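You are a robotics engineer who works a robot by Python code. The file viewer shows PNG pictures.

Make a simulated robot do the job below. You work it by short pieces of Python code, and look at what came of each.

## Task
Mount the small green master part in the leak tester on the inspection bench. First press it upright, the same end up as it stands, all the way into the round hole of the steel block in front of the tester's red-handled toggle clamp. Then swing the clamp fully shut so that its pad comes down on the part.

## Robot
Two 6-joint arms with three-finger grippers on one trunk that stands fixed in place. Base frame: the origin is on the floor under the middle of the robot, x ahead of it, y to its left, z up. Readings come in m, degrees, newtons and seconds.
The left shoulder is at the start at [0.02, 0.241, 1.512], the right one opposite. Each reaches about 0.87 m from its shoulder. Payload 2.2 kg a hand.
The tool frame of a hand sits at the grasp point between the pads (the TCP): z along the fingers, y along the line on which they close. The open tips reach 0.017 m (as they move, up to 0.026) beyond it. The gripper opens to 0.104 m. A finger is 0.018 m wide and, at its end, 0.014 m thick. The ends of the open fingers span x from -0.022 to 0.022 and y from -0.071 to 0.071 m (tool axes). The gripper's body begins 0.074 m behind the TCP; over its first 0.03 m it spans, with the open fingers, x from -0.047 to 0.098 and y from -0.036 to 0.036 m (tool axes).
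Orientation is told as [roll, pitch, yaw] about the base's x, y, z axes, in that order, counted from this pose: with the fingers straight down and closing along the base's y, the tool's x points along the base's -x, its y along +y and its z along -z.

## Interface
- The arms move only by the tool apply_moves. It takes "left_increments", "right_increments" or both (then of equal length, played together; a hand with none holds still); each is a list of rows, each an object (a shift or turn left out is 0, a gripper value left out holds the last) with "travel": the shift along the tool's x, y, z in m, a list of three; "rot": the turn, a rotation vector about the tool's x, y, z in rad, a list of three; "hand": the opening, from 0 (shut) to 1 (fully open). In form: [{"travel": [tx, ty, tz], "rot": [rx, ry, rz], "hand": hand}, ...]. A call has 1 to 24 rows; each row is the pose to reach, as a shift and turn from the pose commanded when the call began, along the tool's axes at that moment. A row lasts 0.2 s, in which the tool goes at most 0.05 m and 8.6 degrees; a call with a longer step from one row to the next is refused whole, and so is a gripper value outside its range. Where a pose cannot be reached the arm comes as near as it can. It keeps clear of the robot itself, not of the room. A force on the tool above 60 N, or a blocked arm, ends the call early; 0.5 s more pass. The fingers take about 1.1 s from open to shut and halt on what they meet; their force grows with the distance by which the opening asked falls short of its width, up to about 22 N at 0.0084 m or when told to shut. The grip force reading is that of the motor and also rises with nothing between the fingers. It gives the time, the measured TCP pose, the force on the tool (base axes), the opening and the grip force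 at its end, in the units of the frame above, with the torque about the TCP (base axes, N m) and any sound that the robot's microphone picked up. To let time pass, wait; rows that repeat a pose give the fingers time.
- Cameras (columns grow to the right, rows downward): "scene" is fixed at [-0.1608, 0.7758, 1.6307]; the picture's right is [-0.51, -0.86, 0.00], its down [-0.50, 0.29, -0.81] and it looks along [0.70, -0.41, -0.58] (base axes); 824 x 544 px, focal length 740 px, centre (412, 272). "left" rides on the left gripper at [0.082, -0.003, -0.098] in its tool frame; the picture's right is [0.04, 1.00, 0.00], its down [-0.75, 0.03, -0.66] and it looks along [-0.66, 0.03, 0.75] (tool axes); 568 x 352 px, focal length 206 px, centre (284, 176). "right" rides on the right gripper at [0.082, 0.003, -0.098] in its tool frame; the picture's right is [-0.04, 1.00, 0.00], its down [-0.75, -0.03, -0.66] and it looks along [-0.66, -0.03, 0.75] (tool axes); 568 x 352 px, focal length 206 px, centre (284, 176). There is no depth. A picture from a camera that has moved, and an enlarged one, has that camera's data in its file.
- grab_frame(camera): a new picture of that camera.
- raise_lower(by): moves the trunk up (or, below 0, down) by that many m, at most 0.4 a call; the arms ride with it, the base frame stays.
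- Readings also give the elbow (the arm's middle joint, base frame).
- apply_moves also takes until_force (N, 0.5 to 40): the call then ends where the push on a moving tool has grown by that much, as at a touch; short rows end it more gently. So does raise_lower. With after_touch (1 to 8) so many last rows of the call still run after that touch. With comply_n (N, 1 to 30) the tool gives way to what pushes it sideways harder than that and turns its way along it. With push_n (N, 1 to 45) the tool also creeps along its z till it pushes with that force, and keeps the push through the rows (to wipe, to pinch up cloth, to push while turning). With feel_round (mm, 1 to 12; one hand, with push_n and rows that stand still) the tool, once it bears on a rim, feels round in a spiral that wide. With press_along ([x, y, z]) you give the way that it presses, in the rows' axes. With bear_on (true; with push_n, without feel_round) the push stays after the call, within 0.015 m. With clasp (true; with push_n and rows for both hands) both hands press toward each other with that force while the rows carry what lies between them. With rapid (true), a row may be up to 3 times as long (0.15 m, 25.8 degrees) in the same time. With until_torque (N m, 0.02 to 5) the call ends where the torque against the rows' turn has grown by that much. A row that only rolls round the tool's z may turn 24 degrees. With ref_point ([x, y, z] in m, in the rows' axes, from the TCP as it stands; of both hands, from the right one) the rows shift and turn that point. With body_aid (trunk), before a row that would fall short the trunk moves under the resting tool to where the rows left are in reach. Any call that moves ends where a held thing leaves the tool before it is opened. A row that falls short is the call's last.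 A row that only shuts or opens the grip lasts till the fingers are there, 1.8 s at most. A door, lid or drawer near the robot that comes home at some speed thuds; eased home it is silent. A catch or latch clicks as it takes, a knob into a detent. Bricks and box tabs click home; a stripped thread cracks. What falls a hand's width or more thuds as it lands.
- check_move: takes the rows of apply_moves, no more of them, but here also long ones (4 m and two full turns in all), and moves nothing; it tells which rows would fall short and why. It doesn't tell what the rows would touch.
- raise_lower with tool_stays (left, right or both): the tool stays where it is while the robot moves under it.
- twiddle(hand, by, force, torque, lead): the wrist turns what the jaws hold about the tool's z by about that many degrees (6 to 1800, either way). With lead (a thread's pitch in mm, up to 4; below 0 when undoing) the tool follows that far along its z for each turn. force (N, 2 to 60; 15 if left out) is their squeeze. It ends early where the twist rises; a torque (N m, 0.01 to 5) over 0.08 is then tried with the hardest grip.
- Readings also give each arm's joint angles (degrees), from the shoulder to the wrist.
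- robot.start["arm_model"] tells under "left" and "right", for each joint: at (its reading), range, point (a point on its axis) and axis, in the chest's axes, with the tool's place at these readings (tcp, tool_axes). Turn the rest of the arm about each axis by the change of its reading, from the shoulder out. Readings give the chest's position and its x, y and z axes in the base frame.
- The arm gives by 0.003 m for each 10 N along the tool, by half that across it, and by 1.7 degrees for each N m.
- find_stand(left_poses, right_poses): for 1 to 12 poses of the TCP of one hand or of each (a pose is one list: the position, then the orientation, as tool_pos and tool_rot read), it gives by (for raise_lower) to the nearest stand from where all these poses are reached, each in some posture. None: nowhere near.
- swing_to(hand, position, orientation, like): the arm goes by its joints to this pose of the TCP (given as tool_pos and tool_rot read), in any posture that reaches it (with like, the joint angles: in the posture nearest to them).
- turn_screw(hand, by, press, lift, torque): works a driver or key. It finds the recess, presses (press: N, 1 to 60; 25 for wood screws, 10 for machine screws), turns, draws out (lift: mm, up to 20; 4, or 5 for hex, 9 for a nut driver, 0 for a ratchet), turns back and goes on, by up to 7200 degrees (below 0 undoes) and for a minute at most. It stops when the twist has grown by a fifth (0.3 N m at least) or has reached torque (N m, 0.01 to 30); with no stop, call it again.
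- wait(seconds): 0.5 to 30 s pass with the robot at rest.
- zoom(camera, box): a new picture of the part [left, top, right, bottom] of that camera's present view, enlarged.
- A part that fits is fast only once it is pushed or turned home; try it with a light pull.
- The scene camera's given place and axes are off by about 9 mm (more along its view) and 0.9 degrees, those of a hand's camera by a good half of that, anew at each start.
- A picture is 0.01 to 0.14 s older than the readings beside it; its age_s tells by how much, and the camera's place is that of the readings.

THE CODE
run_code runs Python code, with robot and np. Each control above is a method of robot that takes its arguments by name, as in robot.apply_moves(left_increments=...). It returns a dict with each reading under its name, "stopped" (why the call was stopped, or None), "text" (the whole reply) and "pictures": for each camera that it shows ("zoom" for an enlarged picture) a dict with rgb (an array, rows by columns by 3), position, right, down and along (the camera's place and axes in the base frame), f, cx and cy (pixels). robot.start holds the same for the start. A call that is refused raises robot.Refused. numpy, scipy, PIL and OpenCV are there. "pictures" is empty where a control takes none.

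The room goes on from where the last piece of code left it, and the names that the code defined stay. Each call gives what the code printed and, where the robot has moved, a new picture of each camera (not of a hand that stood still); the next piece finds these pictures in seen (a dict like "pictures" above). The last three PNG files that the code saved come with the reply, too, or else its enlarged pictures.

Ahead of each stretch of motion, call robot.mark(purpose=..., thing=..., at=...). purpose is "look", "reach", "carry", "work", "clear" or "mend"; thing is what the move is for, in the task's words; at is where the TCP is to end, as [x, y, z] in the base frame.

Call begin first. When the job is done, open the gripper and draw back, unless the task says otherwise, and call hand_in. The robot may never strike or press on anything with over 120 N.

Request:
begin()

```text
The code runs in /workdir/runs/start0.
time_s: 0.0
left_tool_pos: [0.3356, 0.3475, 1.3491]
left_tool_rot: [0.0, 0.1, 0.1]
left_contact_force: [0.5, -0.4, -0.3]
left_wrist_torque: [0.0, -0.01, 0.01]
left_gripper_width: 0.1039
left_grip_force: 0.0
left_joint angles: [-13.8, 139.2, 0.0, 130.0, -57.2, 49.1, -146.2]
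left_elbow: [0.1137, 0.4654, 1.7572]
right_tool_pos: [0.5154, -0.2408, 1.1174]
right_tool_rot: [0.0, 0.0, 0.1]
right_contact_force: [-0.2, -0.3, 0.7]
right_wrist_torque: [-0.01, 0.01, -0.04]
right_gripper_width: 0.1041
right_grip_force: 0.1
right_joint angles: [29.1, 0.0, 0.0, 85.1, 0.0, -114.2, 0.0]
right_elbow: [0.2143, -0.2439, 1.2251]
trunk travel left (down, up): [-0.704, 0.038]
chest position: [0.0011, -0.0009, 1.513]
chest axes: [[1.0, 0.0, -0.0007], [0.0, 1.0, -0.0001], [0.0007, 0.0001, 1.0]]
at 0 s; pictures: scene, right, left
```

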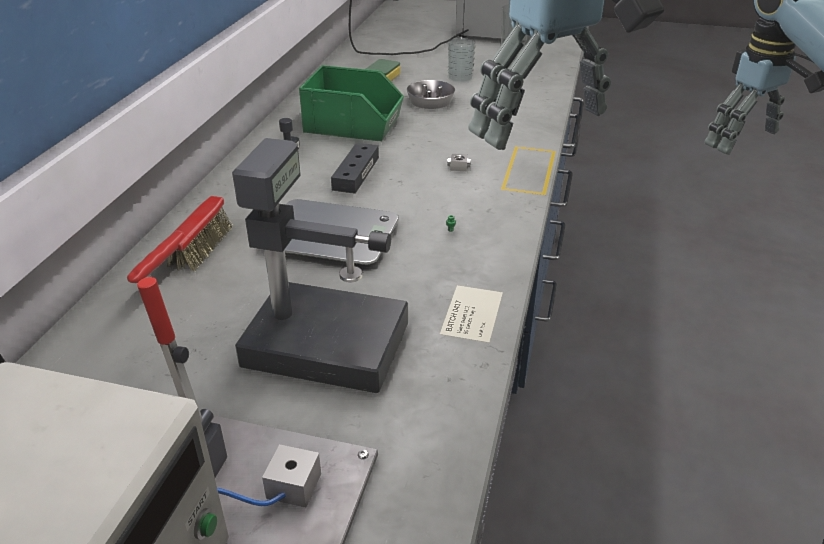

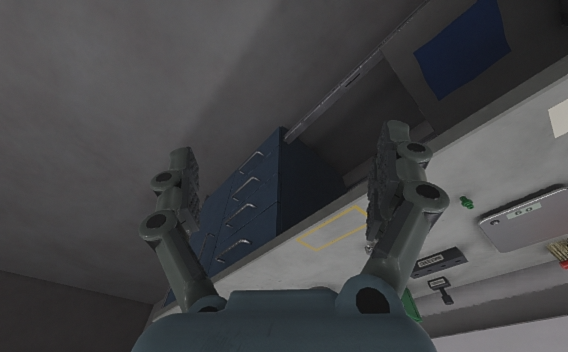

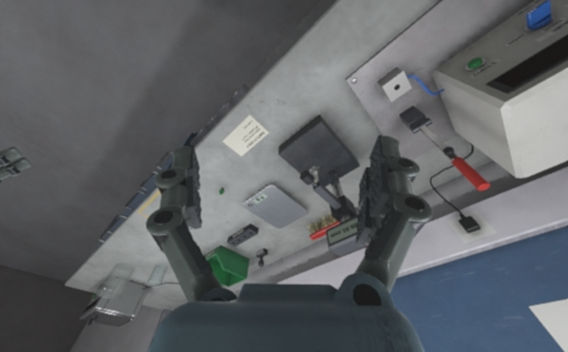

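```python
import numpy as np, json
from PIL import Image
S=robot.start
print(S.keys())
for k,p in S['pictures'].items():
    print(k,{a:(b if a!='rgb' else b.shape) for a,b in p.items()})
print(json.dumps(S['arm_model'],default=lambda o: np.array(o).tolist()))
z1=robot.zoom(camera='scene',box=[100,260,400,540])
z2=robot.zoom(camera='scene',box=[410,195,494,251])
z3=robot.zoom(camera='left',box=[340,40,530,220])
print({a:(b if a!='rgb' else b.shape) for a,b in z1['pictures']['zoom'].items()})
```

```text
dict_keys(['stopped', 'text', 'time_s', 'left_tool_pos', 'left_tool_rot', 'left_contact_force', 'left_wrist_torque', 'left_gripper_width', 'left_grip_force', 'left_joint angles', 'left_elbow', 'right_tool_pos', 'right_tool_rot', 'right_contact_force', 'right_wrist_torque', 'right_gripper_width', 'right_grip_force', 'right_joint angles', 'right_elbow', 'trunk travel left (down, up)', 'chest position', 'chest axes', 'pictures', 'arm_model'])
scene {'position': array([-0.1608,  0.7758,  1.6307]), 'right': array([-0.505 , -0.8631,  0.    ]), 'down': array([-0.503 ,  0.2943, -0.8126]), 'along': array([ 0.7014, -0.4103, -0.5828]), 'f': 739.8, 'cx': 412.0, 'cy': 272.0, 'age_s': 0.045, 'rgb': (544, 824, 3)}
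right {'position': array([ 0.4346, -0.2384,  1.214 ]), 'right': array([3.940e-02, 9.992e-01, 5.000e-04]), 'down': array([ 0.7539, -0.03  ,  0.6564]), 'along': array([ 0.6559, -0.0254, -0.7545]), 'f': 205.6, 'cx': 284.0, 'cy': 176.0, 'age_s': 0.033, 'rgb': (352, 568, 3)}
left {'position': array([0.2525, 0.3433, 1.447 ]), 'right': array([-0.0395,  0.9992, -0.0018]), 'down': array([0.7533, 0.031 , 0.657 ]), 'along': array([ 0.6565,  0.0246, -0.7539]), 'f': 205.6, 'cx': 284.0, 'cy': 176.0, 'age_s': 0.023, 'rgb': (352, 568, 3)}
{"left": {"at": [-13.83, 139.18, 0.0, 129.96, -57.18, 49.05, -146.24], "range": [[-66.0, 170.0], [-23.0, 147.0], [0.0, 0.0], [2.0, 144.0], [-164.0, 164.0], [-115.0, 115.0], [-172.0, 172.0]], "point": [[0.0195, 0.17, 0.0003], [0.0195, 0.241, 0.0003], [0.0381, 0.3083, 0.0759], [0.111, 0.4654, 0.2452], [0.1979, 0.438, 0.1913], [0.3333, 0.3476, 0.0502], [0.3333, 0.3476, -0.0048]], "axis": [[0.0, -1.0, -0.0001], [0.9711, 0.0, -0.2387], [0.0, 0.0, 0.0], [-0.1561, 0.7568, -0.6348], [-0.6284, 0.4198, 0.6549], [0.5558, 0.8313, 0.0005], [-0.0007, -0.0001, 1.0]], "slides": [false, false, false, false, false, false, false], "tcp": [0.3334, 0.3476, -0.1619], "tool_axes": [[-1.0, 0.0001, -0.0007], [0.0001, 1.0, 0.0001], [0.0007, 0.0001, -1.0]]}, "right": {"at": [29.09, 0.0, 0.0, 85.13, 0.0, -114.2, 0.0], "range": [[-66.0, 170.0], [-23.0, 147.0], [0.0, 0.0], [2.0, 144.0], [-164.0, 164.0], [-115.0, 115.0], [-172.0, 172.0]], "point": [[0.0195, -0.1704, 0.0002], [0.0195, -0.2414, 0.0002], [0.0696, -0.2413, -0.0897], [0.213, -0.2413, -0.2848], [0.318, -0.2413, -0.2709], [0.5144, -0.2413, -0.1825], [0.5144, -0.2413, -0.2375]], "axis": [[0.0, -1.0, -0.0001], [-0.8737, 0.0001, -0.4866], [0.0, 0.0, 0.0], [0.0, -1.0, -0.0001], [0.9118, 0.0, 0.4106], [0.0, -1.0, -0.0001], [0.0007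, 0.0001, -1.0]], "slides": [false, false, false, false, false, false, false], "tcp": [0.5146, -0.2413, -0.3946], "tool_axes": [[-1.0, 0.0, -0.0007], [0.0, 1.0, 0.0001], [0.0007, 0.0001, -1.0]]}}
{'position': array([-0.1608,  0.7758,  1.6307]), 'right': array([-0.505 , -0.8631,  0.    ]), 'down': array([-0.503 ,  0.2943, -0.8126]), 'along': array([ 0.7014, -0.4103, -0.5828]), 'f': 1437.3, 'cx': 726.7, 'cy': 23.3, 'age_s': 0.045, 'rgb': (544, 824, 3)}
at 0 s; pictures: 002_zoom.png, 003_zoom.png, 004_zoom.png
```

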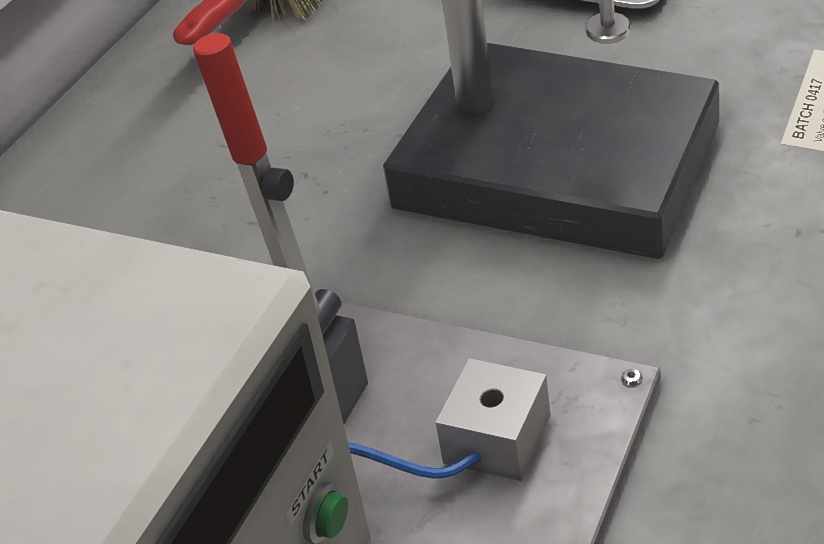

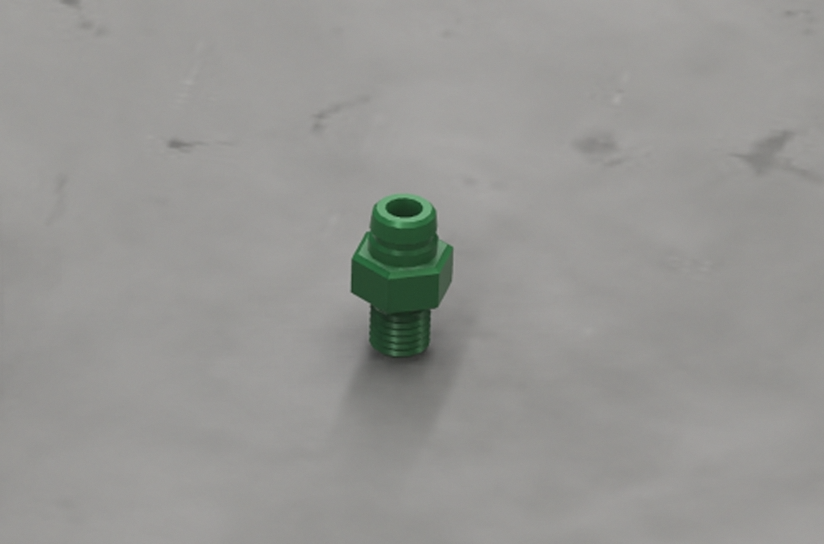

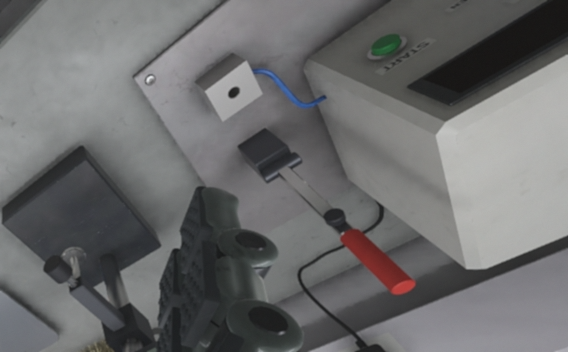

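```python
def ray(p,u,v):
    d=np.array(p['along'])+np.array(p['right'])*(u-p['cx'])/p['f']+np.array(p['down'])*(v-p['cy'])/p['f']
    return np.array(p['position']),d/np.linalg.norm(d)
def tri(*obs):
    A=np.zeros((3,3));b=np.zeros(3);rs=[ray(*o) for o in obs]
    for o,d in rs:
        M=np.eye(3)-np.outer(d,d);A+=M;b+=M@o
    X=np.linalg.solve(A,b)
    return X,[float(np.linalg.norm(np.cross(X-o,d))) for o,d in rs]
def proj(p,X):
    d=np.array(X)-p['position'];z=d@p['along']
    return np.array([p['cx']+p['f']*(d@p['right'])/z,p['cy']+p['f']*(d@p['down'])/z])
def onz(p,u,v,z):
    o,d=ray(p,u,v);return o+d*(z-o[2])/d[2]
def Z(cam,box,name=None):
    p=robot.zoom(camera=cam,box=box)['pictures']['zoom']
    if name: Image.fromarray(p['rgb']).save(name)
    return p
np.set_printoptions(precision=4,suppress=True)
P0=S['pictures']
sA=z1['pictures']['zoom'];sP=z2['pictures']['zoom'];lA=z3['pictures']['zoom']
lB=Z('left',[345,60,445,122],'a.png')
lP=Z('left',[175,160,275,222],'b.png')
rP=Z('right',[420,172,520,234],'c.png')
```

```text
at 0 s; pictures: a.png, b.png, c.png
```

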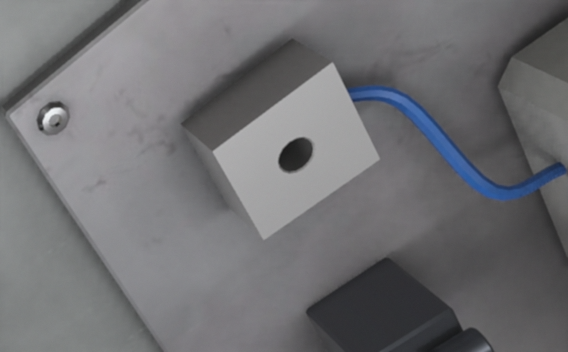

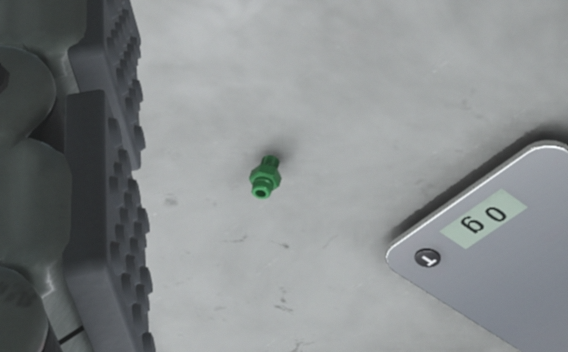

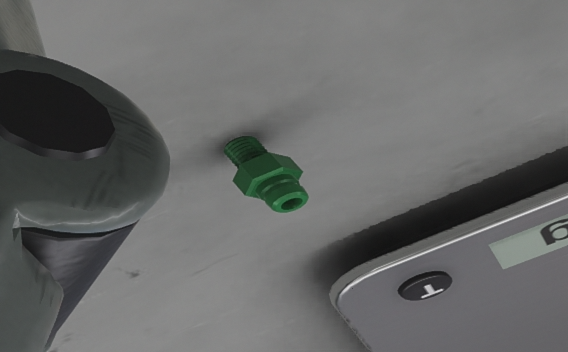

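```python
print('part top',tri((sP,404,208),(lP,260.5,192),(rP,291,203)))
print(tri((lP,260.5,192),(rP,291,203)))
print('hole',tri((sA,491.5,398),(lB,296,154.5)))
print('screw',tri((sA,631.5,376),(lB,54,121)))
for a,b in [((471,359),(264,239)),((546,375),(213,151)),((516,439),(332,63)),((436,422),(380,158))]:
    print('corner',tri((sA,*a),(lB,*b)))
print('handle top',tri((sA,211.5,43),(lA,403,287)))
print('pad',tri((sA,283,184),(lA,335,216)))
sB=Z('scene',[120,270,260,400],'a.png')
sC=Z('scene',[160,390,340,520],'b.png')
lC=Z('left',[390,100,500,200],'c.png')
```

```text
part top (array([0.7854, 0.14  , 0.9365]), [0.001062682831282921, 0.0035645038022506553, 0.004531113024060986])
(array([0.7849, 0.1397, 0.9363]), [0.004038151668802106, 0.0040381516688019125])
hole (array([0.3999, 0.6113, 0.9496]), [0.0009223525111335935, 0.0009223525111333462])
screw (array([0.3999, 0.5196, 0.9156]), [0.0016271593914216995, 0.0016271593914215982])
corner (array([0.4341, 0.6107, 0.9504]), [0.0014209969976628383, 0.001420996997662974])
corner (array([0.3993, 0.5762, 0.9502]), [0.0012886102373040182, 0.001288610237303844])
corner (array([0.3649, 0.611 , 0.95  ]), [0.0013278073367584055, 0.0013278073367582947])
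corner (array([0.3998, 0.6463, 0.9496]), [0.0009239439534190624, 0.0009239439534189688])
handle top (array([0.4906, 0.7034, 1.1875]), [0.0011569119661687748, 0.0011569119661689038])
pad (array([0.475 , 0.6878, 1.0961]), [0.00010582665587277559, 0.0001058266558728342])
at 0 s; pictures: a.png, b.png, c.png
```

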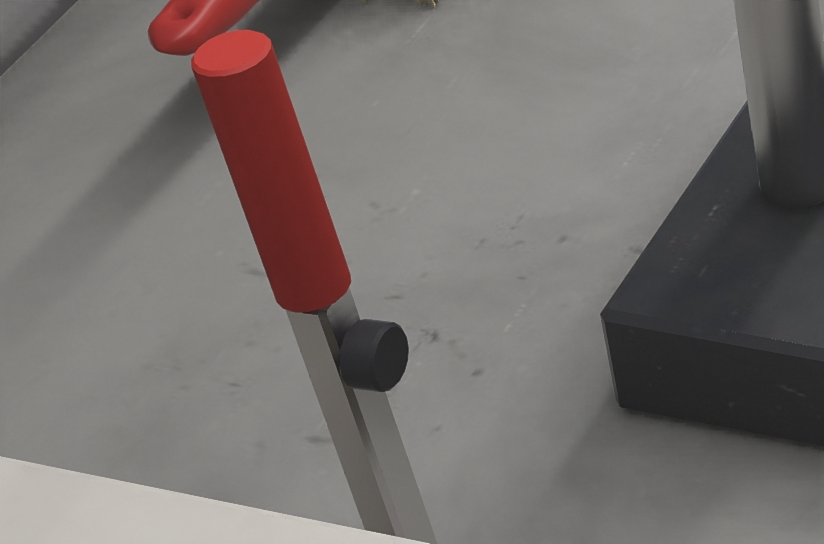

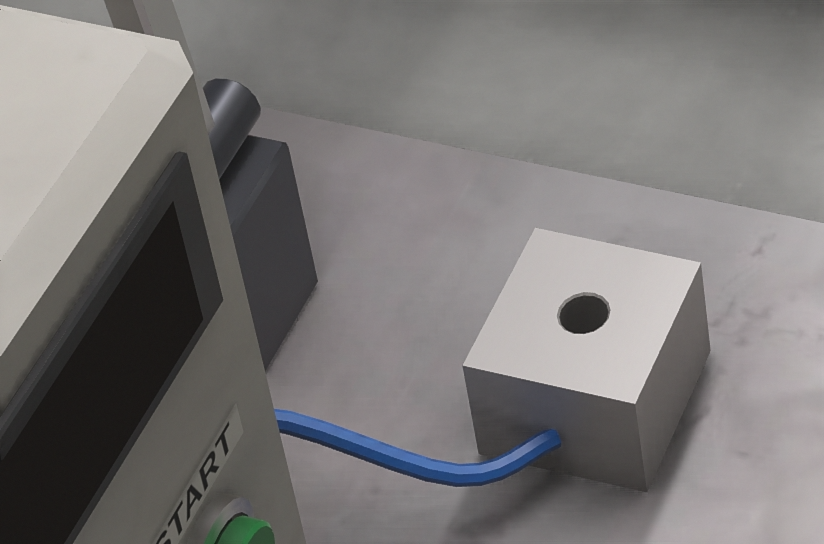

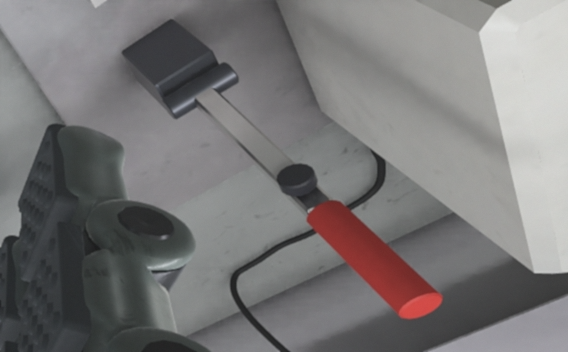

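```python
g1=Z('scene',[450,20,630,160],'a.png')
g2=Z('scene',[690,50,800,165],'b.png')
g3=Z('left',[130,110,450,320],'c.png')
for yaw in (-45,0,45):
  for pitch in (0,-15,-30,-45):
    try:
        r=robot.find_stand(left_poses=[[0.785,0.14,0.94,0,pitch,yaw]])
        print(yaw,pitch,r['text'])
    except Exception as e: print(yaw,pitch,e)
```

```text
-45 0 by: None
-45 -15 by: None
-45 -30 by: None
-45 -45 by: -0.6
0 0 by: None
0 -15 by: None
0 -30 by: -0.5
0 -45 by: -0.5
45 0 by: None
45 -15 by: None
45 -30 by: None
45 -45 by: None
at 0 s; pictures: scene, a.png, b.png, c.png
```

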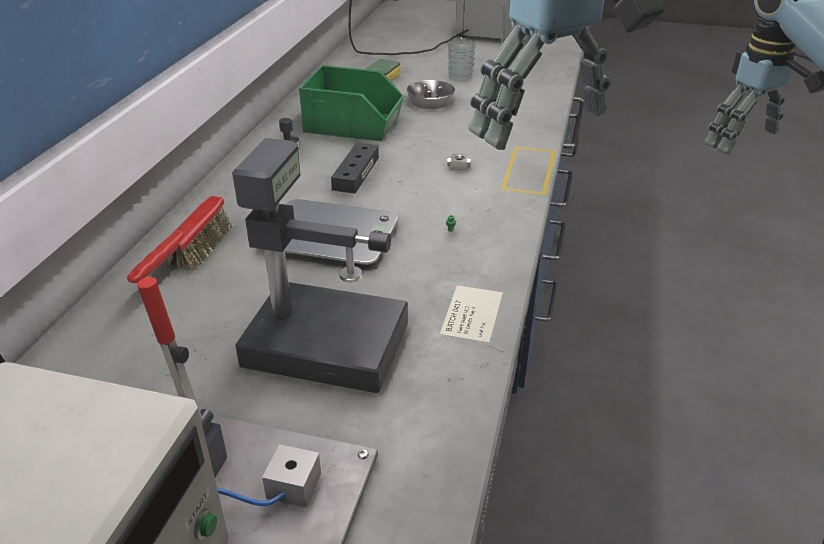

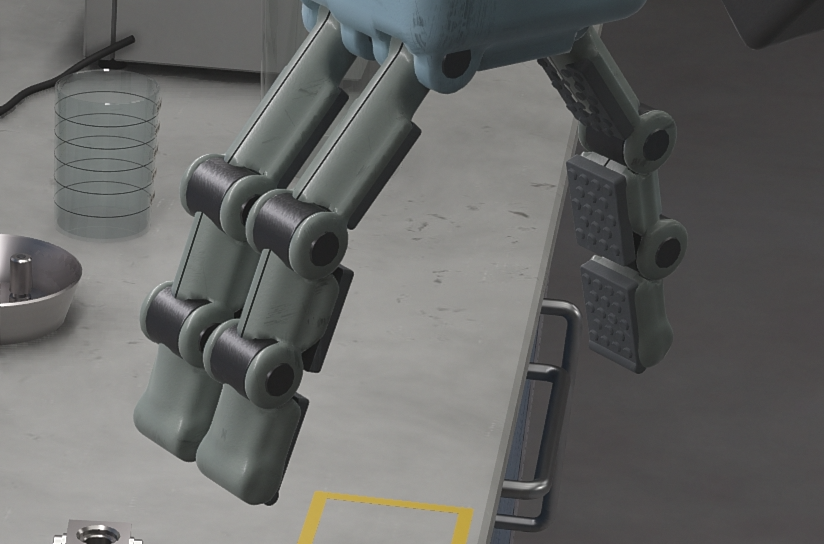

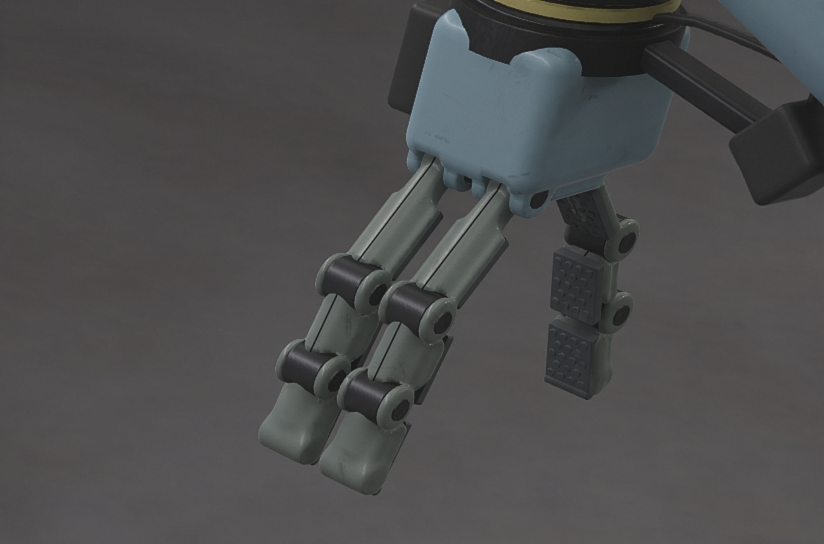

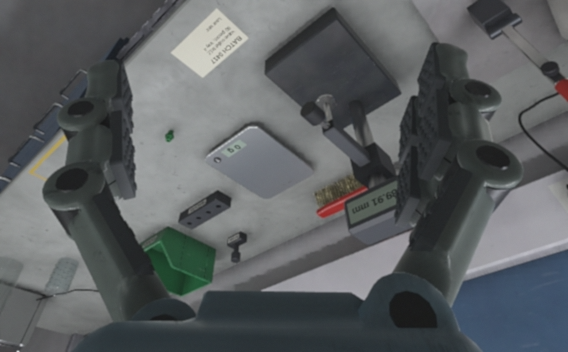

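```python
def fs(poses):
    try: return robot.find_stand(left_poses=poses)['by']
    except Exception as e: return str(e)
r=robot.find_stand(left_poses=[[0.785,0.14,0.94,0,-30,0]]);print({k:v for k,v in r.items() if k!='pictures'})
for yaw in (-30,-20,-10,0,10,20,30):
    print(yaw,[(p,fs([[0.776,0.14,0.94,0,p,yaw]])) for p in (-15,-20,-25,-30,-35,-40,-50,-60,-75)])
print('hole')
for yaw in (0,15,30,45,60):
    print(yaw,[(p,fs([[0.395,0.606,0.975,0,p,yaw]])) for p in (0,-15,-25,-30,-35,-40,-50,-60,-75)])
```

```text
{'stopped': None, 'text': 'by: -0.5', 'by': -0.5}
-30 [(-15, None), (-20, None), (-25, None), (-30, -0.5), (-35, -0.5), (-40, -0.5), (-50, -0.6), (-60, -0.6), (-75, -0.5)]
-20 [(-15, None), (-20, None), (-25, None), (-30, -0.5), (-35, -0.5), (-40, -0.5), (-50, -0.6), (-60, -0.5), (-75, -0.5)]
-10 [(-15, None), (-20, None), (-25, None), (-30, -0.5), (-35, -0.5), (-40, -0.5), (-50, -0.6), (-60, -0.5), (-75, -0.5)]
0 [(-15, None), (-20, None), (-25, None), (-30, -0.5), (-35, -0.5), (-40, -0.5), (-50, -0.6), (-60, -0.5), (-75, -0.5)]
10 [(-15, None), (-20, None), (-25, None), (-30, -0.5), (-35, -0.5), (-40, -0.5), (-50, -0.6), (-60, -0.6), (-75, None)]
20 [(-15, None), (-20, None), (-25, None), (-30, -0.5), (-35, -0.5), (-40, -0.5), (-50, -0.6), (-60, None), (-75, None)]
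30 [(-15, None), (-20, None), (-25, None), (-30, None), (-35, -0.5), (-40, -0.5), (-50, -0.4), (-60, None), (-75, None)]
hole
0 [(0, -0.2), (-15, -0.1), (-25, -0.1), (-30, -0.1), (-35, -0.1), (-40, -0.1), (-50, -0.1), (-60, -0.1), (-75, -0.1)]
15 [(0, -0.2), (-15, -0.1), (-25, -0.1), (-30, -0.1), (-35, -0.1), (-40, -0.1), (-50, -0.1), (-60, -0.1), (-75, -0.1)]
30 [(0, -0.2), (-15, -0.1), (-25, -0.1), (-30, -0.1), (-35, -0.1), (-40, -0.1), (-50, -0.1), (-60, -0.1), (-75, -0.1)]
45 [(0, -0.2), (-15, -0.1), (-25, -0.1), (-30, -0.1), (-35, -0.1), (-40, -0.1), (-50, -0.1), (-60, -0.1), (-75, -0.1)]
60 [(0, -0.2), (-15, -0.1), (-25, -0.1), (-30, -0.1), (-35, -0.1), (-40, -0.1), (-50, -0.1), (-60, -0.1), (-75, -0.1)]
at 0 s; pictures: scene
```

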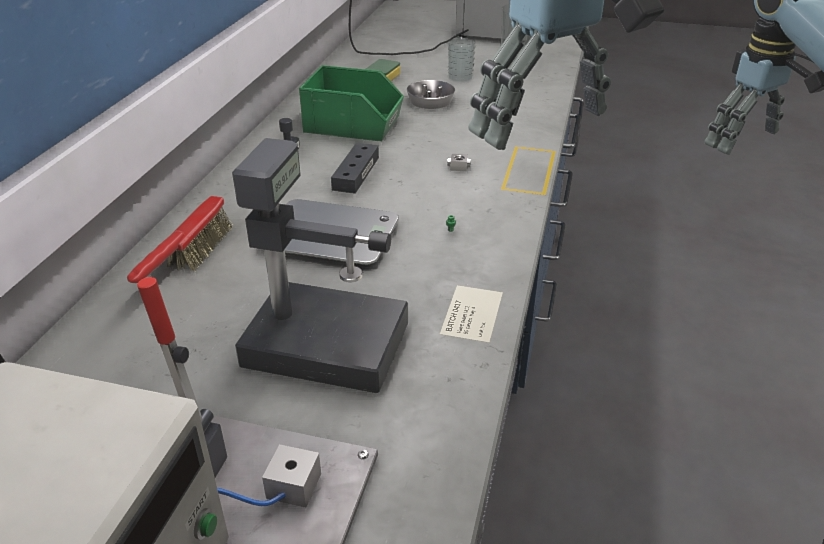

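```python
from scipy.spatial.transform import Rotation as Ro, Slerp
from scipy.optimize import least_squares
R0=np.diag([-1.,1,-1])
def Rof(rpy): return Ro.from_euler('xyz',rpy,degrees=True).as_matrix()@R0
def rpyof(R): return Ro.from_matrix(R@R0.T).as_euler('xyz',degrees=True)
AM=S['arm_model']['left']
def fk(q):
    R=np.eye(3);t=np.zeros(3);pts=[]
    for i in range(7):
        p=np.array(AM['point'][i]);a=np.array(AM['axis'][i])
        pts.append(R@p+t)
        if np.linalg.norm(a)<.5: continue
        Ri=Ro.from_rotvec(a/np.linalg.norm(a)*np.radians(q[i]-AM['at'][i])).as_matrix()
        t=t+R@(p-Ri@p);R=R@Ri
    return R@np.array(AM['tcp'])+t,R@np.array(AM['tool_axes']).T,np.array(pts)
idx=[0,1,3,4,5,6];rng_=np.array(AM['range'])[idx]
def ik(pos,R,chest,q0,Rc=np.eye(3)):
    pl=Rc.T@(np.array(pos)-chest);Rl=Rc.T@R
    def f(x):
        q=np.zeros(7);q[idx]=x;p,Rr,_=fk(q)
        return np.r_[p-pl,0.2*Ro.from_matrix(Rr@Rl.T).as_rotvec()]
    s=least_squares(f,np.clip(np.array(q0)[idx],rng_[:,0]+.01,rng_[:,1]-.01),bounds=(rng_[:,0],rng_[:,1]))
    q=np.zeros(7);q[idx]=s.x
    return q,np.linalg.norm(s.fun),fk(q)[2]@Rc.T+chest
sc=P0['scene'];lc=P0['left'];rc=P0['right']
for uv in [(478,540),(520,345),(560,160),(580,50)]: print('edge',onz(sc,*uv,0.907))
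print('paper',tri((sc,503,292),(lc,222,141)),tri((sc,489,342),(lc,250,114)),tri((sc,441,335),(lc,269,132)))
print('gauge base',[onz(sc,*uv,0.945) for uv in [(408,301),(378,370),(236,345),(290,283)]])
print('gauge knob',tri((sc,380,241),(lA,58,269)))
print('tester corner top',tri((sC,185,55),(lC,492,18)))
print('hinge end',tri((sC,233,100),(lC,178,106)))
print('start btn',tri((sA,334,514),(lA,386,47)))
for dz in (-.3,-.4,-.5):
  for p in (-30,-40,-50):
    print(dz,p,*[ (q.round(0),round(e,4),pts[3].round(3)) for q,e,pts in [ik([0.776,0.14,0.94],Rof([0,p,-10]),np.array([0,0,1.513+dz]),S['left_joint angles'])]])
# probe trunk reach in free space with the right arm
for z in (1.5,1.4,1.3,1.2,1.1,1.0,0.9,0.8):
    print(z,[(x,robot.find_stand(right_poses=[[x,-0.241,z,0,-90,0]])['by']) for x in (0.78,0.81,0.84,0.87,0.9,0.93)])
```

```text
edge [0.2304 0.4617 0.907 ]
edge [0.4702 0.2221 0.907 ]
edge [ 0.9041 -0.2119  0.907 ]
edge [ 1.4142 -0.7073  0.907 ]
paper (array([0.5897, 0.1666, 0.9059]), [0.0006473820978443807, 0.000647382097844505]) (array([0.4994, 0.2579, 0.9069]), [0.0005415600384622841, 0.000541560038462239]) (array([0.5535, 0.309 , 0.9037]), [0.00175451604668701, 0.0017545160466865635])
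gauge base [array([0.6027, 0.3362, 0.945 ]), array([0.4927, 0.4464, 0.945 ]), array([0.6376, 0.5938, 0.945 ]), array([0.7351, 0.472 , 0.945 ])]
gauge knob (array([0.5532, 0.4062, 1.1044]), [5.537243874850612e-05, 5.5372438748402184e-05])
tester corner top (array([0.3699, 0.7017, 1.1225]), [0.00039041424325962366, 0.0003904142432595055])
hinge end (array([0.4879, 0.6759, 0.9878]), [0.0004588580934393791, 0.00045885809343934044])
start btn (array([0.3358, 0.722 , 0.9941]), [0.002249804060032689, 0.00224980406003239])
-0.3 -30 (array([ -54.,  147.,    0.,   96.,  -88.,  -33., -133.]), np.float64(0.2804), array([0.269, 0.428, 1.359]))
-0.3 -40 (array([ -55.,  147.,    0.,   97.,  -81.,  -36., -142.]), np.float64(0.2713), array([0.272, 0.428, 1.355]))
-0.3 -50 (array([ -56.,  147.,    0.,   97.,  -76.,  -40., -150.]), np.float64(0.2645), array([0.274, 0.428, 1.35 ]))
-0.4 -30 (array([ -44.,  147.,    0.,   98.,  -94.,  -30., -124.]), np.float64(0.2689), array([0.243, 0.428, 1.298]))
-0.4 -40 (array([ -45.,  147.,    0.,   99.,  -85.,  -32., -136.]), np.float64(0.2582), array([0.245, 0.428, 1.294]))
-0.4 -50 (array([ -46.,  147.,    0.,  100.,  -78.,  -36., -145.]), np.float64(0.2497), array([0.249, 0.428, 1.29 ]))
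-0.5 -30 (array([ -36.,  147.,    0.,   99., -103.,  -28., -113.]), np.float64(0.2668), array([0.212, 0.428, 1.23 ]))
-0.5 -40 (array([ -36.,  147.,    0.,  100.,  -92.,  -30., -126.]), np.float64(0.2547), array([0.214, 0.428, 1.227]))
-0.5 -50 (array([ -37.,  147.,    0.,  101.,  -83.,  -33., -138.]), np.float64(0.2447), array([0.218, 0.428, 1.224]))
1.5 [(0.78, 0.0), (0.81, 0.0), (0.84, 0.0), (0.87, None), (0.9, None), (0.93, None)]
1.4 [(0.78, -0.1), (0.81, -0.1), (0.84, -0.1), (0.87, None), (0.9, None), (0.93, None)]
1.3 [(0.78, -0.2), (0.81, -0.2), (0.84, -0.2), (0.87, None), (0.9, None), (0.93, None)]
1.2 [(0.78, -0.3), (0.81, -0.4), (0.84, -0.4), (0.87, -0.4), (0.9, None), (0.93, None)]
1.1 [(0.78, -0.4), (0.81, -0.5), (0.84, -0.5), (0.87, -0.5), (0.9, -0.6), (0.93, None)]
1.0 [(0.78, -0.4), (0.81, -0.5), (0.84, -0.6), (0.87, -0.7), (0.9, -0.7), (0.93, -0.7)]
0.9 [(0.78, -0.5), (0.81, -0.5), (0.84, -0.6), (0.87, -0.7), (0.9, -0.7), (0.93, -0.7)]
0.8 [(0.78, -0.6), (0.81, -0.6), (0.84, -0.6), (0.87, -0.7), (0.9, -0.7), (0.93, -0.7)]
at 0 s; pictures: scene
```

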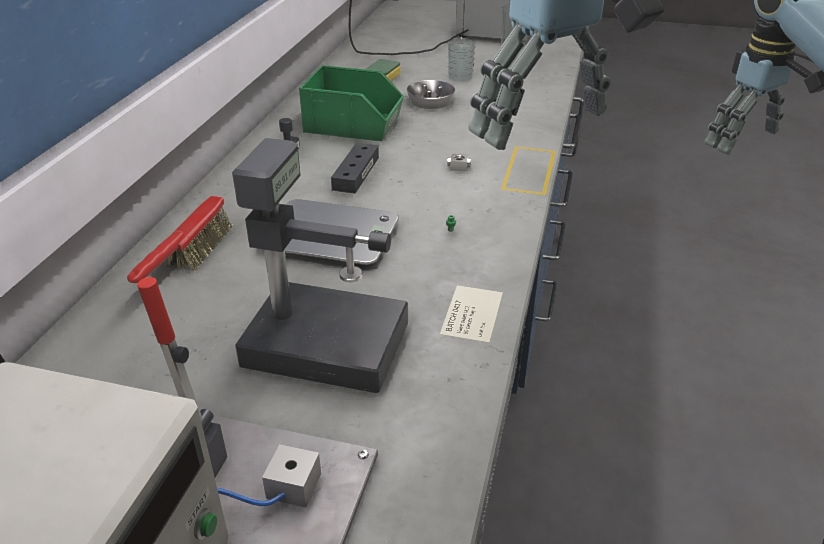

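```python
q0=np.array(S['left_joint angles']);ch=np.array(S['chest position'])
for pos in ([0.68,0.12,1.52],[0.62,0.2,1.52],[0.7,0.3,1.5]):
    q1,e,pts=ik(pos,Rof([0,-30,9]),ch,[60,0,0,60,0,-80,0]);print(pos,q1.round(1),e,pts[3])
    a=fk(q0)[0]+ch;b=np.array(pos)
    for t in np.linspace(0,1,7):
        p=fk(q0+(q1-q0)*t)[0]+ch;s=np.clip((p-a)@(b-a)/((b-a)@(b-a)),0,1)
        print('  ',p,np.linalg.norm(p-a-s*(b-a)).round(3))
Rc=Rof(S['left_tool_rot']);pc=np.array(S['left_tool_pos'])
def row(p,R,pc,Rc,hand=None):
    d={'travel':(Rc.T@(np.array(p)-pc)).tolist(),'rot':Ro.from_matrix(Rc.T@R).as_rotvec().tolist()}
    if hand is not None:d['hand']=float(hand)
    return d
print(robot.check_move(left_increments=[row([0.68,0.12,1.52],Rof([0,-30,9]),pc,Rc)])['text'])
im=Image.fromarray(sP['rgb']).crop((322,180,482,370)).resize((800,950),Image.BICUBIC);im.save('a.png')
sH=Z('scene',[255,435,330,510],'b.png')
```

```text
[0.68, 0.12, 1.52] [  79.3  -15.     0.    60.   -15.  -110.9   14.1] 2.757403604856705e-11 [0.352  0.1512 1.4819]
   [0.3342 0.3467 1.3512] 0.0
   [0.4928 0.3391 1.5029] 0.12
   [0.5439 0.472  1.6778] 0.342
   [0.5478 0.6391 1.6879] 0.473
   [0.6202 0.6535 1.5638] 0.447
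   [0.7167 0.4412 1.4837] 0.29
   [0.68 0.12 1.52] 0.0
[0.62, 0.2, 1.52] [  67.1  -10.2    0.    85.6  -17.6 -115.     4.6] 0.03886564154355412 [0.3436 0.1794 1.4098]
   [0.3342 0.3467 1.3512] 0.0
   [0.4732 0.3106 1.4761] 0.055
   [0.5312 0.3996 1.6458] 0.235
   [0.5333 0.5483 1.693 ] 0.377
   [0.5732 0.6012 1.6018] 0.379
   [0.6486 0.4637 1.5067] 0.25
   [0.6438 0.1959 1.5111] 0.026
[0.7, 0.3, 1.5] [  77.4    4.7    0.    60.5   -1.4 -108.1    3.9] 1.494096078915865e-10 [0.3611 0.2683 1.4686]
   [0.3342 0.3467 1.3512] 0.0
   [0.49   0.3369 1.5052] 0.085
   [0.5385 0.4671 1.694 ] 0.287
   [0.5229 0.6535 1.7298] 0.442
   [0.5668 0.7242 1.6096] 0.439
   [0.6705 0.5826 1.4963] 0.277
   [0.7 0.3 1.5] 0.0
left hand would fall short: row 1 (row 1: joint 2 at its end (1 is at the shoulder); short by 0.423 m and 30.0 degrees; another posture of the arm reaches the last pose; with body_aid the robot looks for a place from which the rows are in reach)
at 0 s; pictures: scene, a.png, b.png
```

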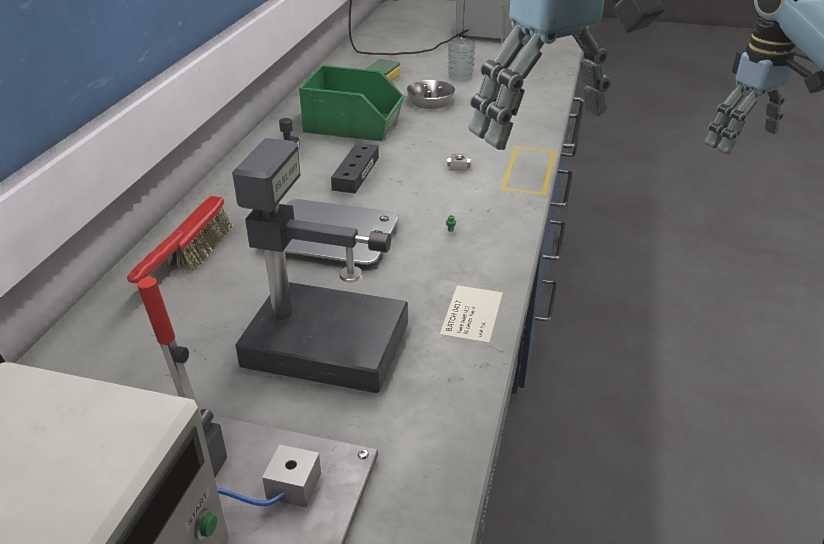

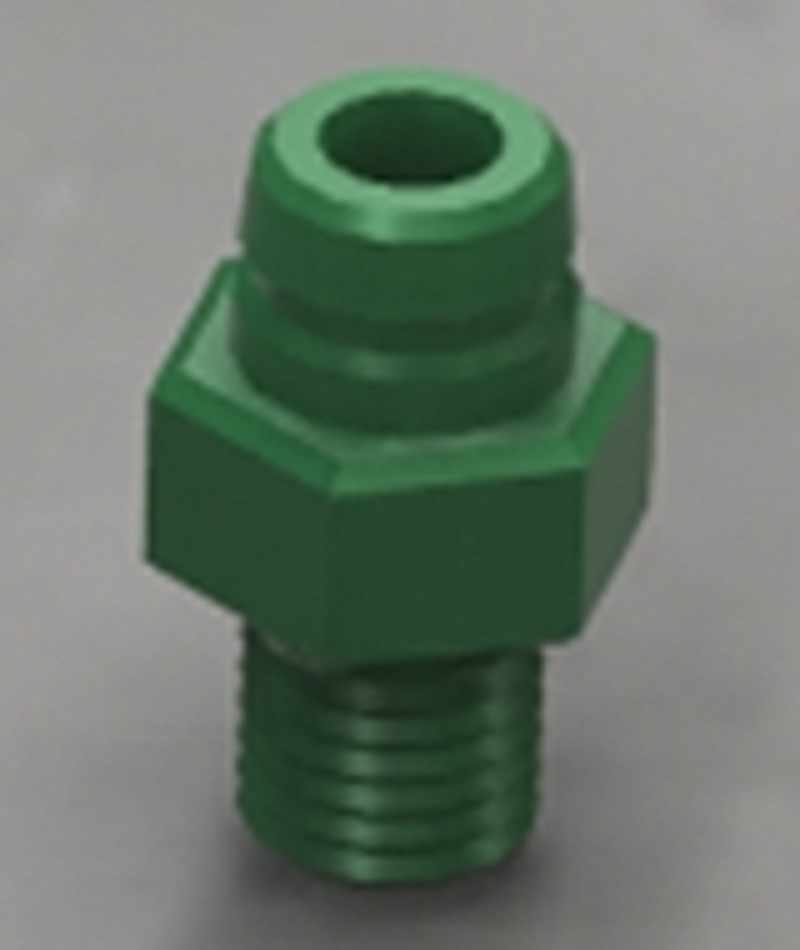

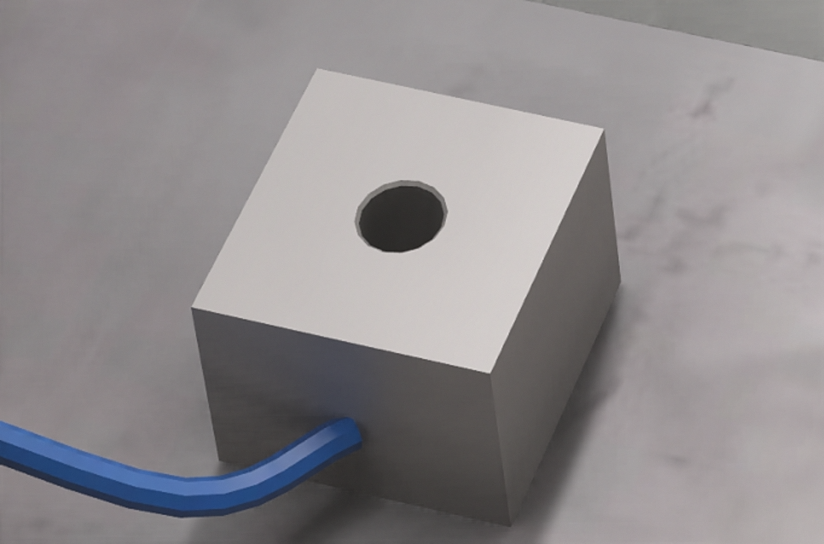

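```python
c=lambda x,y:(322+x/5,180+y/5)
top=onz(sP,*c(411,138),0.9365);print(top)
up=[c(150,400),c(332,497),c(585,468),c(657,335)];lo=[c(146,560),c(328,668),c(580,636),c(650,505)]
def f(x):
    r,a,z1_,z0_=x;res=[]
    for k in range(4):
        an=np.radians(a+60*k)
        for z,o in((z1_,up[k]),(z0_,lo[k])):
            res+=list(proj(sP,[top[0]+r*np.cos(an),top[1]+r*np.sin(an),z])-o)
    return res
s=least_squares(f,[.01,70,.925,.918],x_scale=[.001,1,.001,.001]);print(s.x,np.abs(s.fun).max())
for z in (.905,.906,.907,.908,.909): print(z,(proj(sP,[top[0],top[1],z])-[322,180])*5)
d=(top-sP['position'])@sP['along'];print('mm/px',d/sP['f']/5*1000,'thread',305*d/sP['f']/5,'nip',345*d/sP['f']/5)
cs=[onz(sH,*uv,0.95) for uv in [(317,68),(604,128),(491,373),(191,307)]];print(cs,[np.linalg.norm(cs[i]-cs[i-1]) for i in range(4)],np.mean(cs,0))
print(np.linalg.norm(onz(sH,355,219,.95)-onz(sH,448,213,.95)),np.linalg.norm(onz(sH,360,221,.95)-onz(sH,445,215,.95)))
```

```text
[0.7872 0.1395 0.9365]
[ 0.0097 72.2874  0.9266  0.9193] 0.8793883362183692
0.905 [382.3607 857.6503]
0.906 [383.1713 835.1385]
0.907 [383.9825 812.6072]
0.908 [384.7945 790.0564]
0.909 [385.6072 767.4861]
mm/px 0.037030122544210016 thread 0.011294187375984055 nip 0.012775392277752456
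[array([0.434 , 0.6109, 0.95  ]), array([0.3987, 0.5755, 0.95  ]), array([0.363 , 0.6109, 0.95  ]), array([0.3985, 0.6464, 0.95  ])] [np.float64(0.05020482209678891), np.float64(0.05005669716548996), np.float64(0.05020519016336813), np.float64(0.050211303710915714)] [0.3986 0.6109 0.95  ]
0.014736835389696423 0.013459372136340436
at 0 s; pictures: none, as the robot has not moved
```

```python
def show(r):
    print('\n'.join(l for l in r['text'].split('\n') if not l.startswith('right_')))
pos=[0.71,0.128,1.51];rot=[0,-30,12]
q1,e,pts=ik(pos,Rof(rot),ch,[60,0,0,60,0,-80,0]);print(q1,e)
robot.mark(purpose='reach',thing='small green master part',at=pos)
try:
    r=robot.swing_to(hand='left',position=pos,orientation=rot,like=q1.tolist());show(r)
except robot.Refused as e: print('refused',e)
```

```text
[  83.3674  -13.4375    0.       48.2726  -14.1255 -103.7136   18.1755] 9.084078943515157e-11
time_s: 7.0
left_tool_pos: [0.7102, 0.1282, 1.511]
left_tool_rot: [-0.1, -30.4, 11.9]
left_contact_force: [0.3, -0.6, -0.5]
left_wrist_torque: [0.0, -0.01, 0.01]
left_gripper_width: 0.1039
left_grip_force: 0.1
left_joint angles: [83.4, -13.6, 0.0, 48.5, -14.3, -103.6, 18.2]
left_elbow: [0.3546, 0.1616, 1.5048]
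trunk travel left (down, up): [-0.704, 0.038]
chest position: [0.0013, -0.0013, 1.5129]
chest axes: [[1.0, 0.0, -0.0008], [0.0, 1.0, 0.0001], [0.0008, -0.0001, 1.0]]
at 7 s; pictures: scene, left
```

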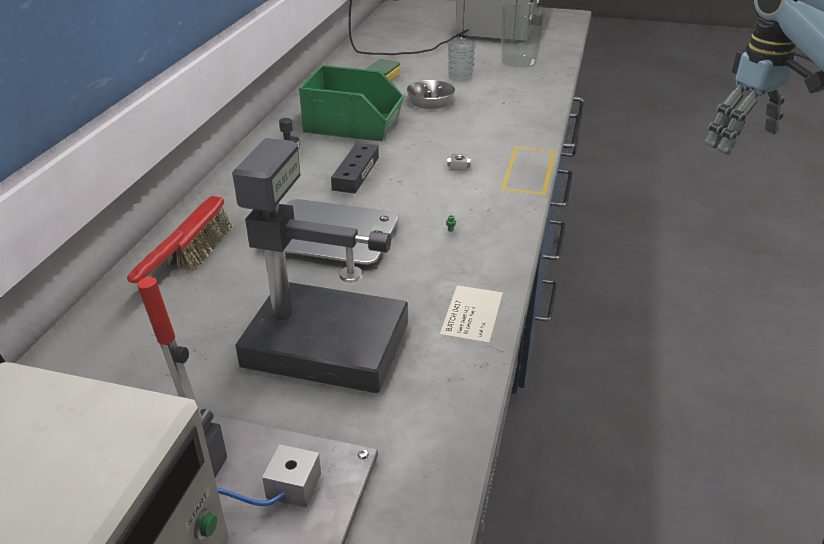

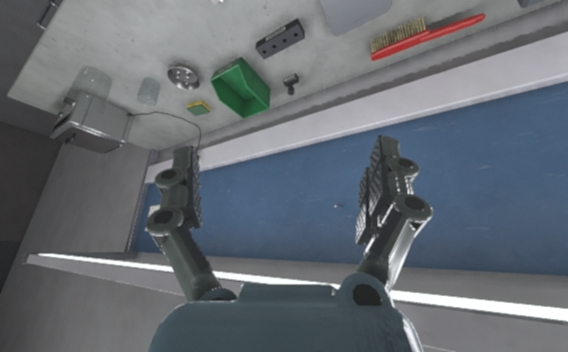

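```python
robot.mark(purpose='reach',thing='small green master part',at=[0.71,0.128,1.11])
r=robot.raise_lower(by=-0.4);print(r['text'])
for p in (-24,-26,-28,-30,-32): print(p,fs([[0.777,0.138,0.946,0,p,12]]))
l1=robot.grab_frame(camera='left')['pictures']['left']
u,v=proj(l1,[0.786,0.14,0.925]);print(u,v)
```

```text
time_s: 12.3
left_tool_pos: [0.7093, 0.128, 1.1117]
left_tool_rot: [0.1, -30.1, 11.8]
left_contact_force: [0.0, 0.1, -0.4]
left_wrist_torque: [0.01, -0.01, 0.0]
left_gripper_width: 0.1039
left_grip_force: 0.2
left_joint angles: [85.1, -15.0, 0.0, 60.6, -16.7, -110.9, 15.9]
left_elbow: [0.3832, 0.152, 1.0764]
right_tool_pos: [0.5041, -0.241, 0.6792]
right_tool_rot: [0.1, 4.2, 0.0]
right_contact_force: [0.1, 0.3, -0.1]
right_wrist_torque: [-0.03, 0.01, -0.01]
right_gripper_width: 0.1041
right_grip_force: 0.0
right_joint angles: [29.6, 0.0, 0.0, 87.9, 0.2, -115.1, 0.1]
right_elbow: [0.2122, -0.2411, 0.8074]
trunk travel left (down, up): [-0.304, 0.438]
chest position: [0.0294, -0.0, 1.1113]
chest axes: [[0.9933, 0.0, -0.1153], [0.0, 1.0, 0.0], [0.1153, 0.0, 0.9933]]
the right hand was carried 0.012 m aside
-24 None
-26 None
-28 None
-30 -0.1
-32 -0.1
281.76592393184103 56.455670448273594
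at 12 s; pictures: scene, right, left
```

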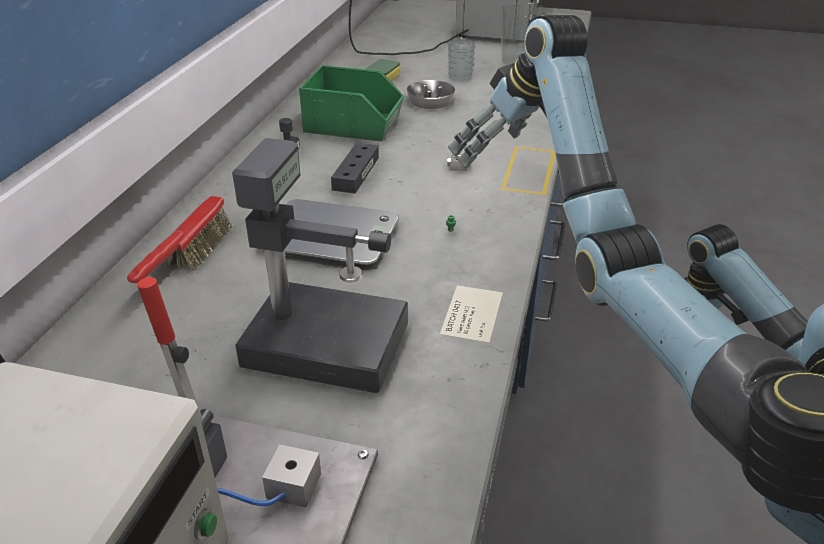

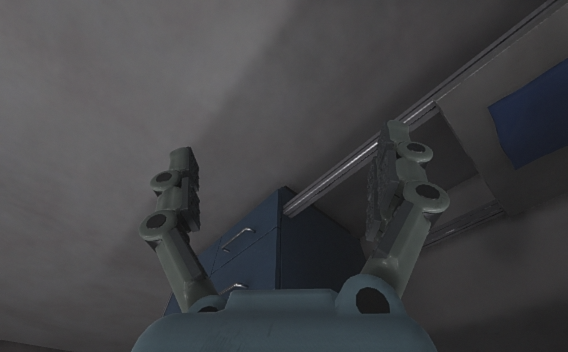

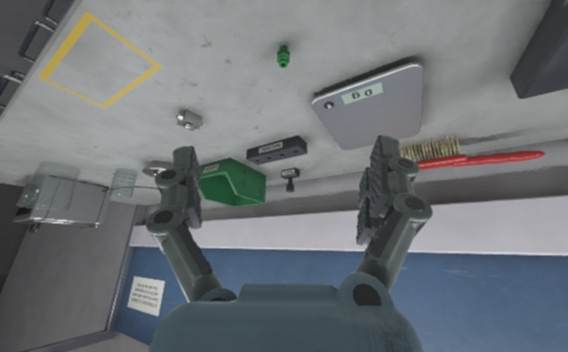

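```python
r1=r
l1z=Z('left',[236,26,331,85],'a.png')
s1=robot.grab_frame(camera='scene')['pictures']['scene']
robot.mark(purpose='reach',thing='small green master part',at=[0.71,0.128,1.01])
r=robot.raise_lower(by=-0.1);print(r['text'])
l2=robot.grab_frame(camera='left')['pictures']['left']
u,v=proj(l2,[0.786,0.14,0.925]);print(u,v)
l2z=Z('left',[int(u-47),int(v-29),int(u+48),int(v+30)],'b.png')
r2=r
def cur(r): return np.array(r['left_tool_pos']),Rof(r['left_tool_rot'])
pc,Rc=cur(r)
for p in (-12,-15,-18,-20,-22,-24,-26,-30):
    R=Rof([0,p,12]);t=np.array([0.787,0.141,0.922])-R[:,2]*0.025-R[:,0]*0.003
    print(p,t,robot.check_move(left_increments=[row(t,R,pc,Rc)])['text'],ik(t,R,np.array(r['chest position']),r['left_joint angles'],np.array(r['chest axes']).T)[:2])
```

```text
time_s: 14.2
left_tool_pos: [0.7112, 0.1283, 1.0085]
left_tool_rot: [0.1, -30.0, 11.9]
left_contact_force: [-0.5, -0.9, -0.7]
left_wrist_torque: [-0.01, -0.01, -0.03]
left_gripper_width: 0.1039
left_grip_force: 0.0
left_joint angles: [87.4, -16.0, 0.0, 68.1, -18.7, -115.3, 14.1]
left_elbow: [0.4012, 0.147, 0.9536]
right_tool_pos: [0.488, -0.2407, 0.5413]
right_tool_rot: [0.0, 8.9, 0.0]
right_contact_force: [0.4, -0.8, -0.9]
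right_wrist_torque: [0.01, 0.03, 0.03]
right_gripper_width: 0.1041
right_grip_force: 0.0
right_joint angles: [29.8, 0.0, 0.0, 88.6, 0.0, -115.3, 0.0]
right_elbow: [0.2091, -0.2398, 0.6913]
trunk travel left (down, up): [-0.204, 0.538]
chest position: [0.0538, 0.0003, 1.0129]
chest axes: [[0.9784, 0.0, -0.2066], [0.0, 1.0, 0.0001], [0.2066, -0.0001, 0.9784]]
the right hand was carried 0.016 m aside
278.48185266056703 123.64110827205076
-12 [0.7848 0.1405 0.9471] left hand would fall short: row 1 (row 1: the arm is stretched; short by 0.025 m and 5.0 degrees; no clear posture reaches the last pose from here; it does with the tool turned by [6.0, -29.0, 0.0] degrees about the base axes; with body_aid the robot looks for a place from which the rows are in reach) (array([109.0115,  -9.1512,   0.    ,  10.5448,  -3.1651, -92.0342,
        20.5376]), np.float64(0.020730129501432198))
-15 [0.7835 0.1403 0.9469] left hand would fall short: row 1 (row 1: the arm is stretched; short by 0.017 m and 3.0 degrees; no clear posture reaches the last pose from here; it does with the tool turned by [6.0, -29.0, 0.0] degrees about the base axes; with body_aid the robot looks for a place from which the rows are in reach) (array([108.9739,  -9.5221,   0.    ,  10.5452,  -4.2743, -90.8704,
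        20.8117]), np.float64(0.012786620377990037))
-18 [0.7822 0.14   0.9467] left hand would fall short: row 1 (row 1: the arm is stretched; short by 0.008 m and 1.0 degrees; no clear posture reaches the last pose from here; it does with the tool turned by [6.0, -29.0, 0.0] degrees about the base axes; with body_aid the robot looks for a place from which the rows are in reach) (array([108.9127,  -9.9049,   0.    ,  10.5503,  -5.4252, -89.695 ,
        21.1494]), np.float64(0.004866229000666434))
-20 [0.7814 0.1398 0.9465] every row is in reach (array([106.525 , -10.2119,   0.    ,  15.3318,  -6.6317, -91.2799,
        21.0864]), np.float64(7.060062297713235e-09))
-22 [0.7806 0.1396 0.9463] every row is in reach (array([ 99.9381, -10.698 ,   0.    ,  28.5878,  -8.6893, -96.1259,
        20.1398]), np.float64(3.9520932108276787e-13))
-24 [0.7797 0.1395 0.9461] every row is in reach (array([ 96.3702, -11.153 ,   0.    ,  35.5866, -10.2546, -97.6965,
        19.5044]), np.float64(2.402009501450071e-11))
-26 [0.7789 0.1393 0.9458] every row is in reach (array([ 93.5458, -11.6105,   0.    ,  40.9927, -11.7099, -98.3994,
        18.9177]), np.float64(1.683910132243347e-08))
-30 [0.7773 0.1389 0.9452] every row is in reach (array([ 88.9006, -12.5496,   0.    ,  49.5367, -14.4746, -98.4933,
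        17.7848]), np.float64(4.771254676024833e-12))
at 14 s; pictures: scene, right, left, a.png, b.png
```

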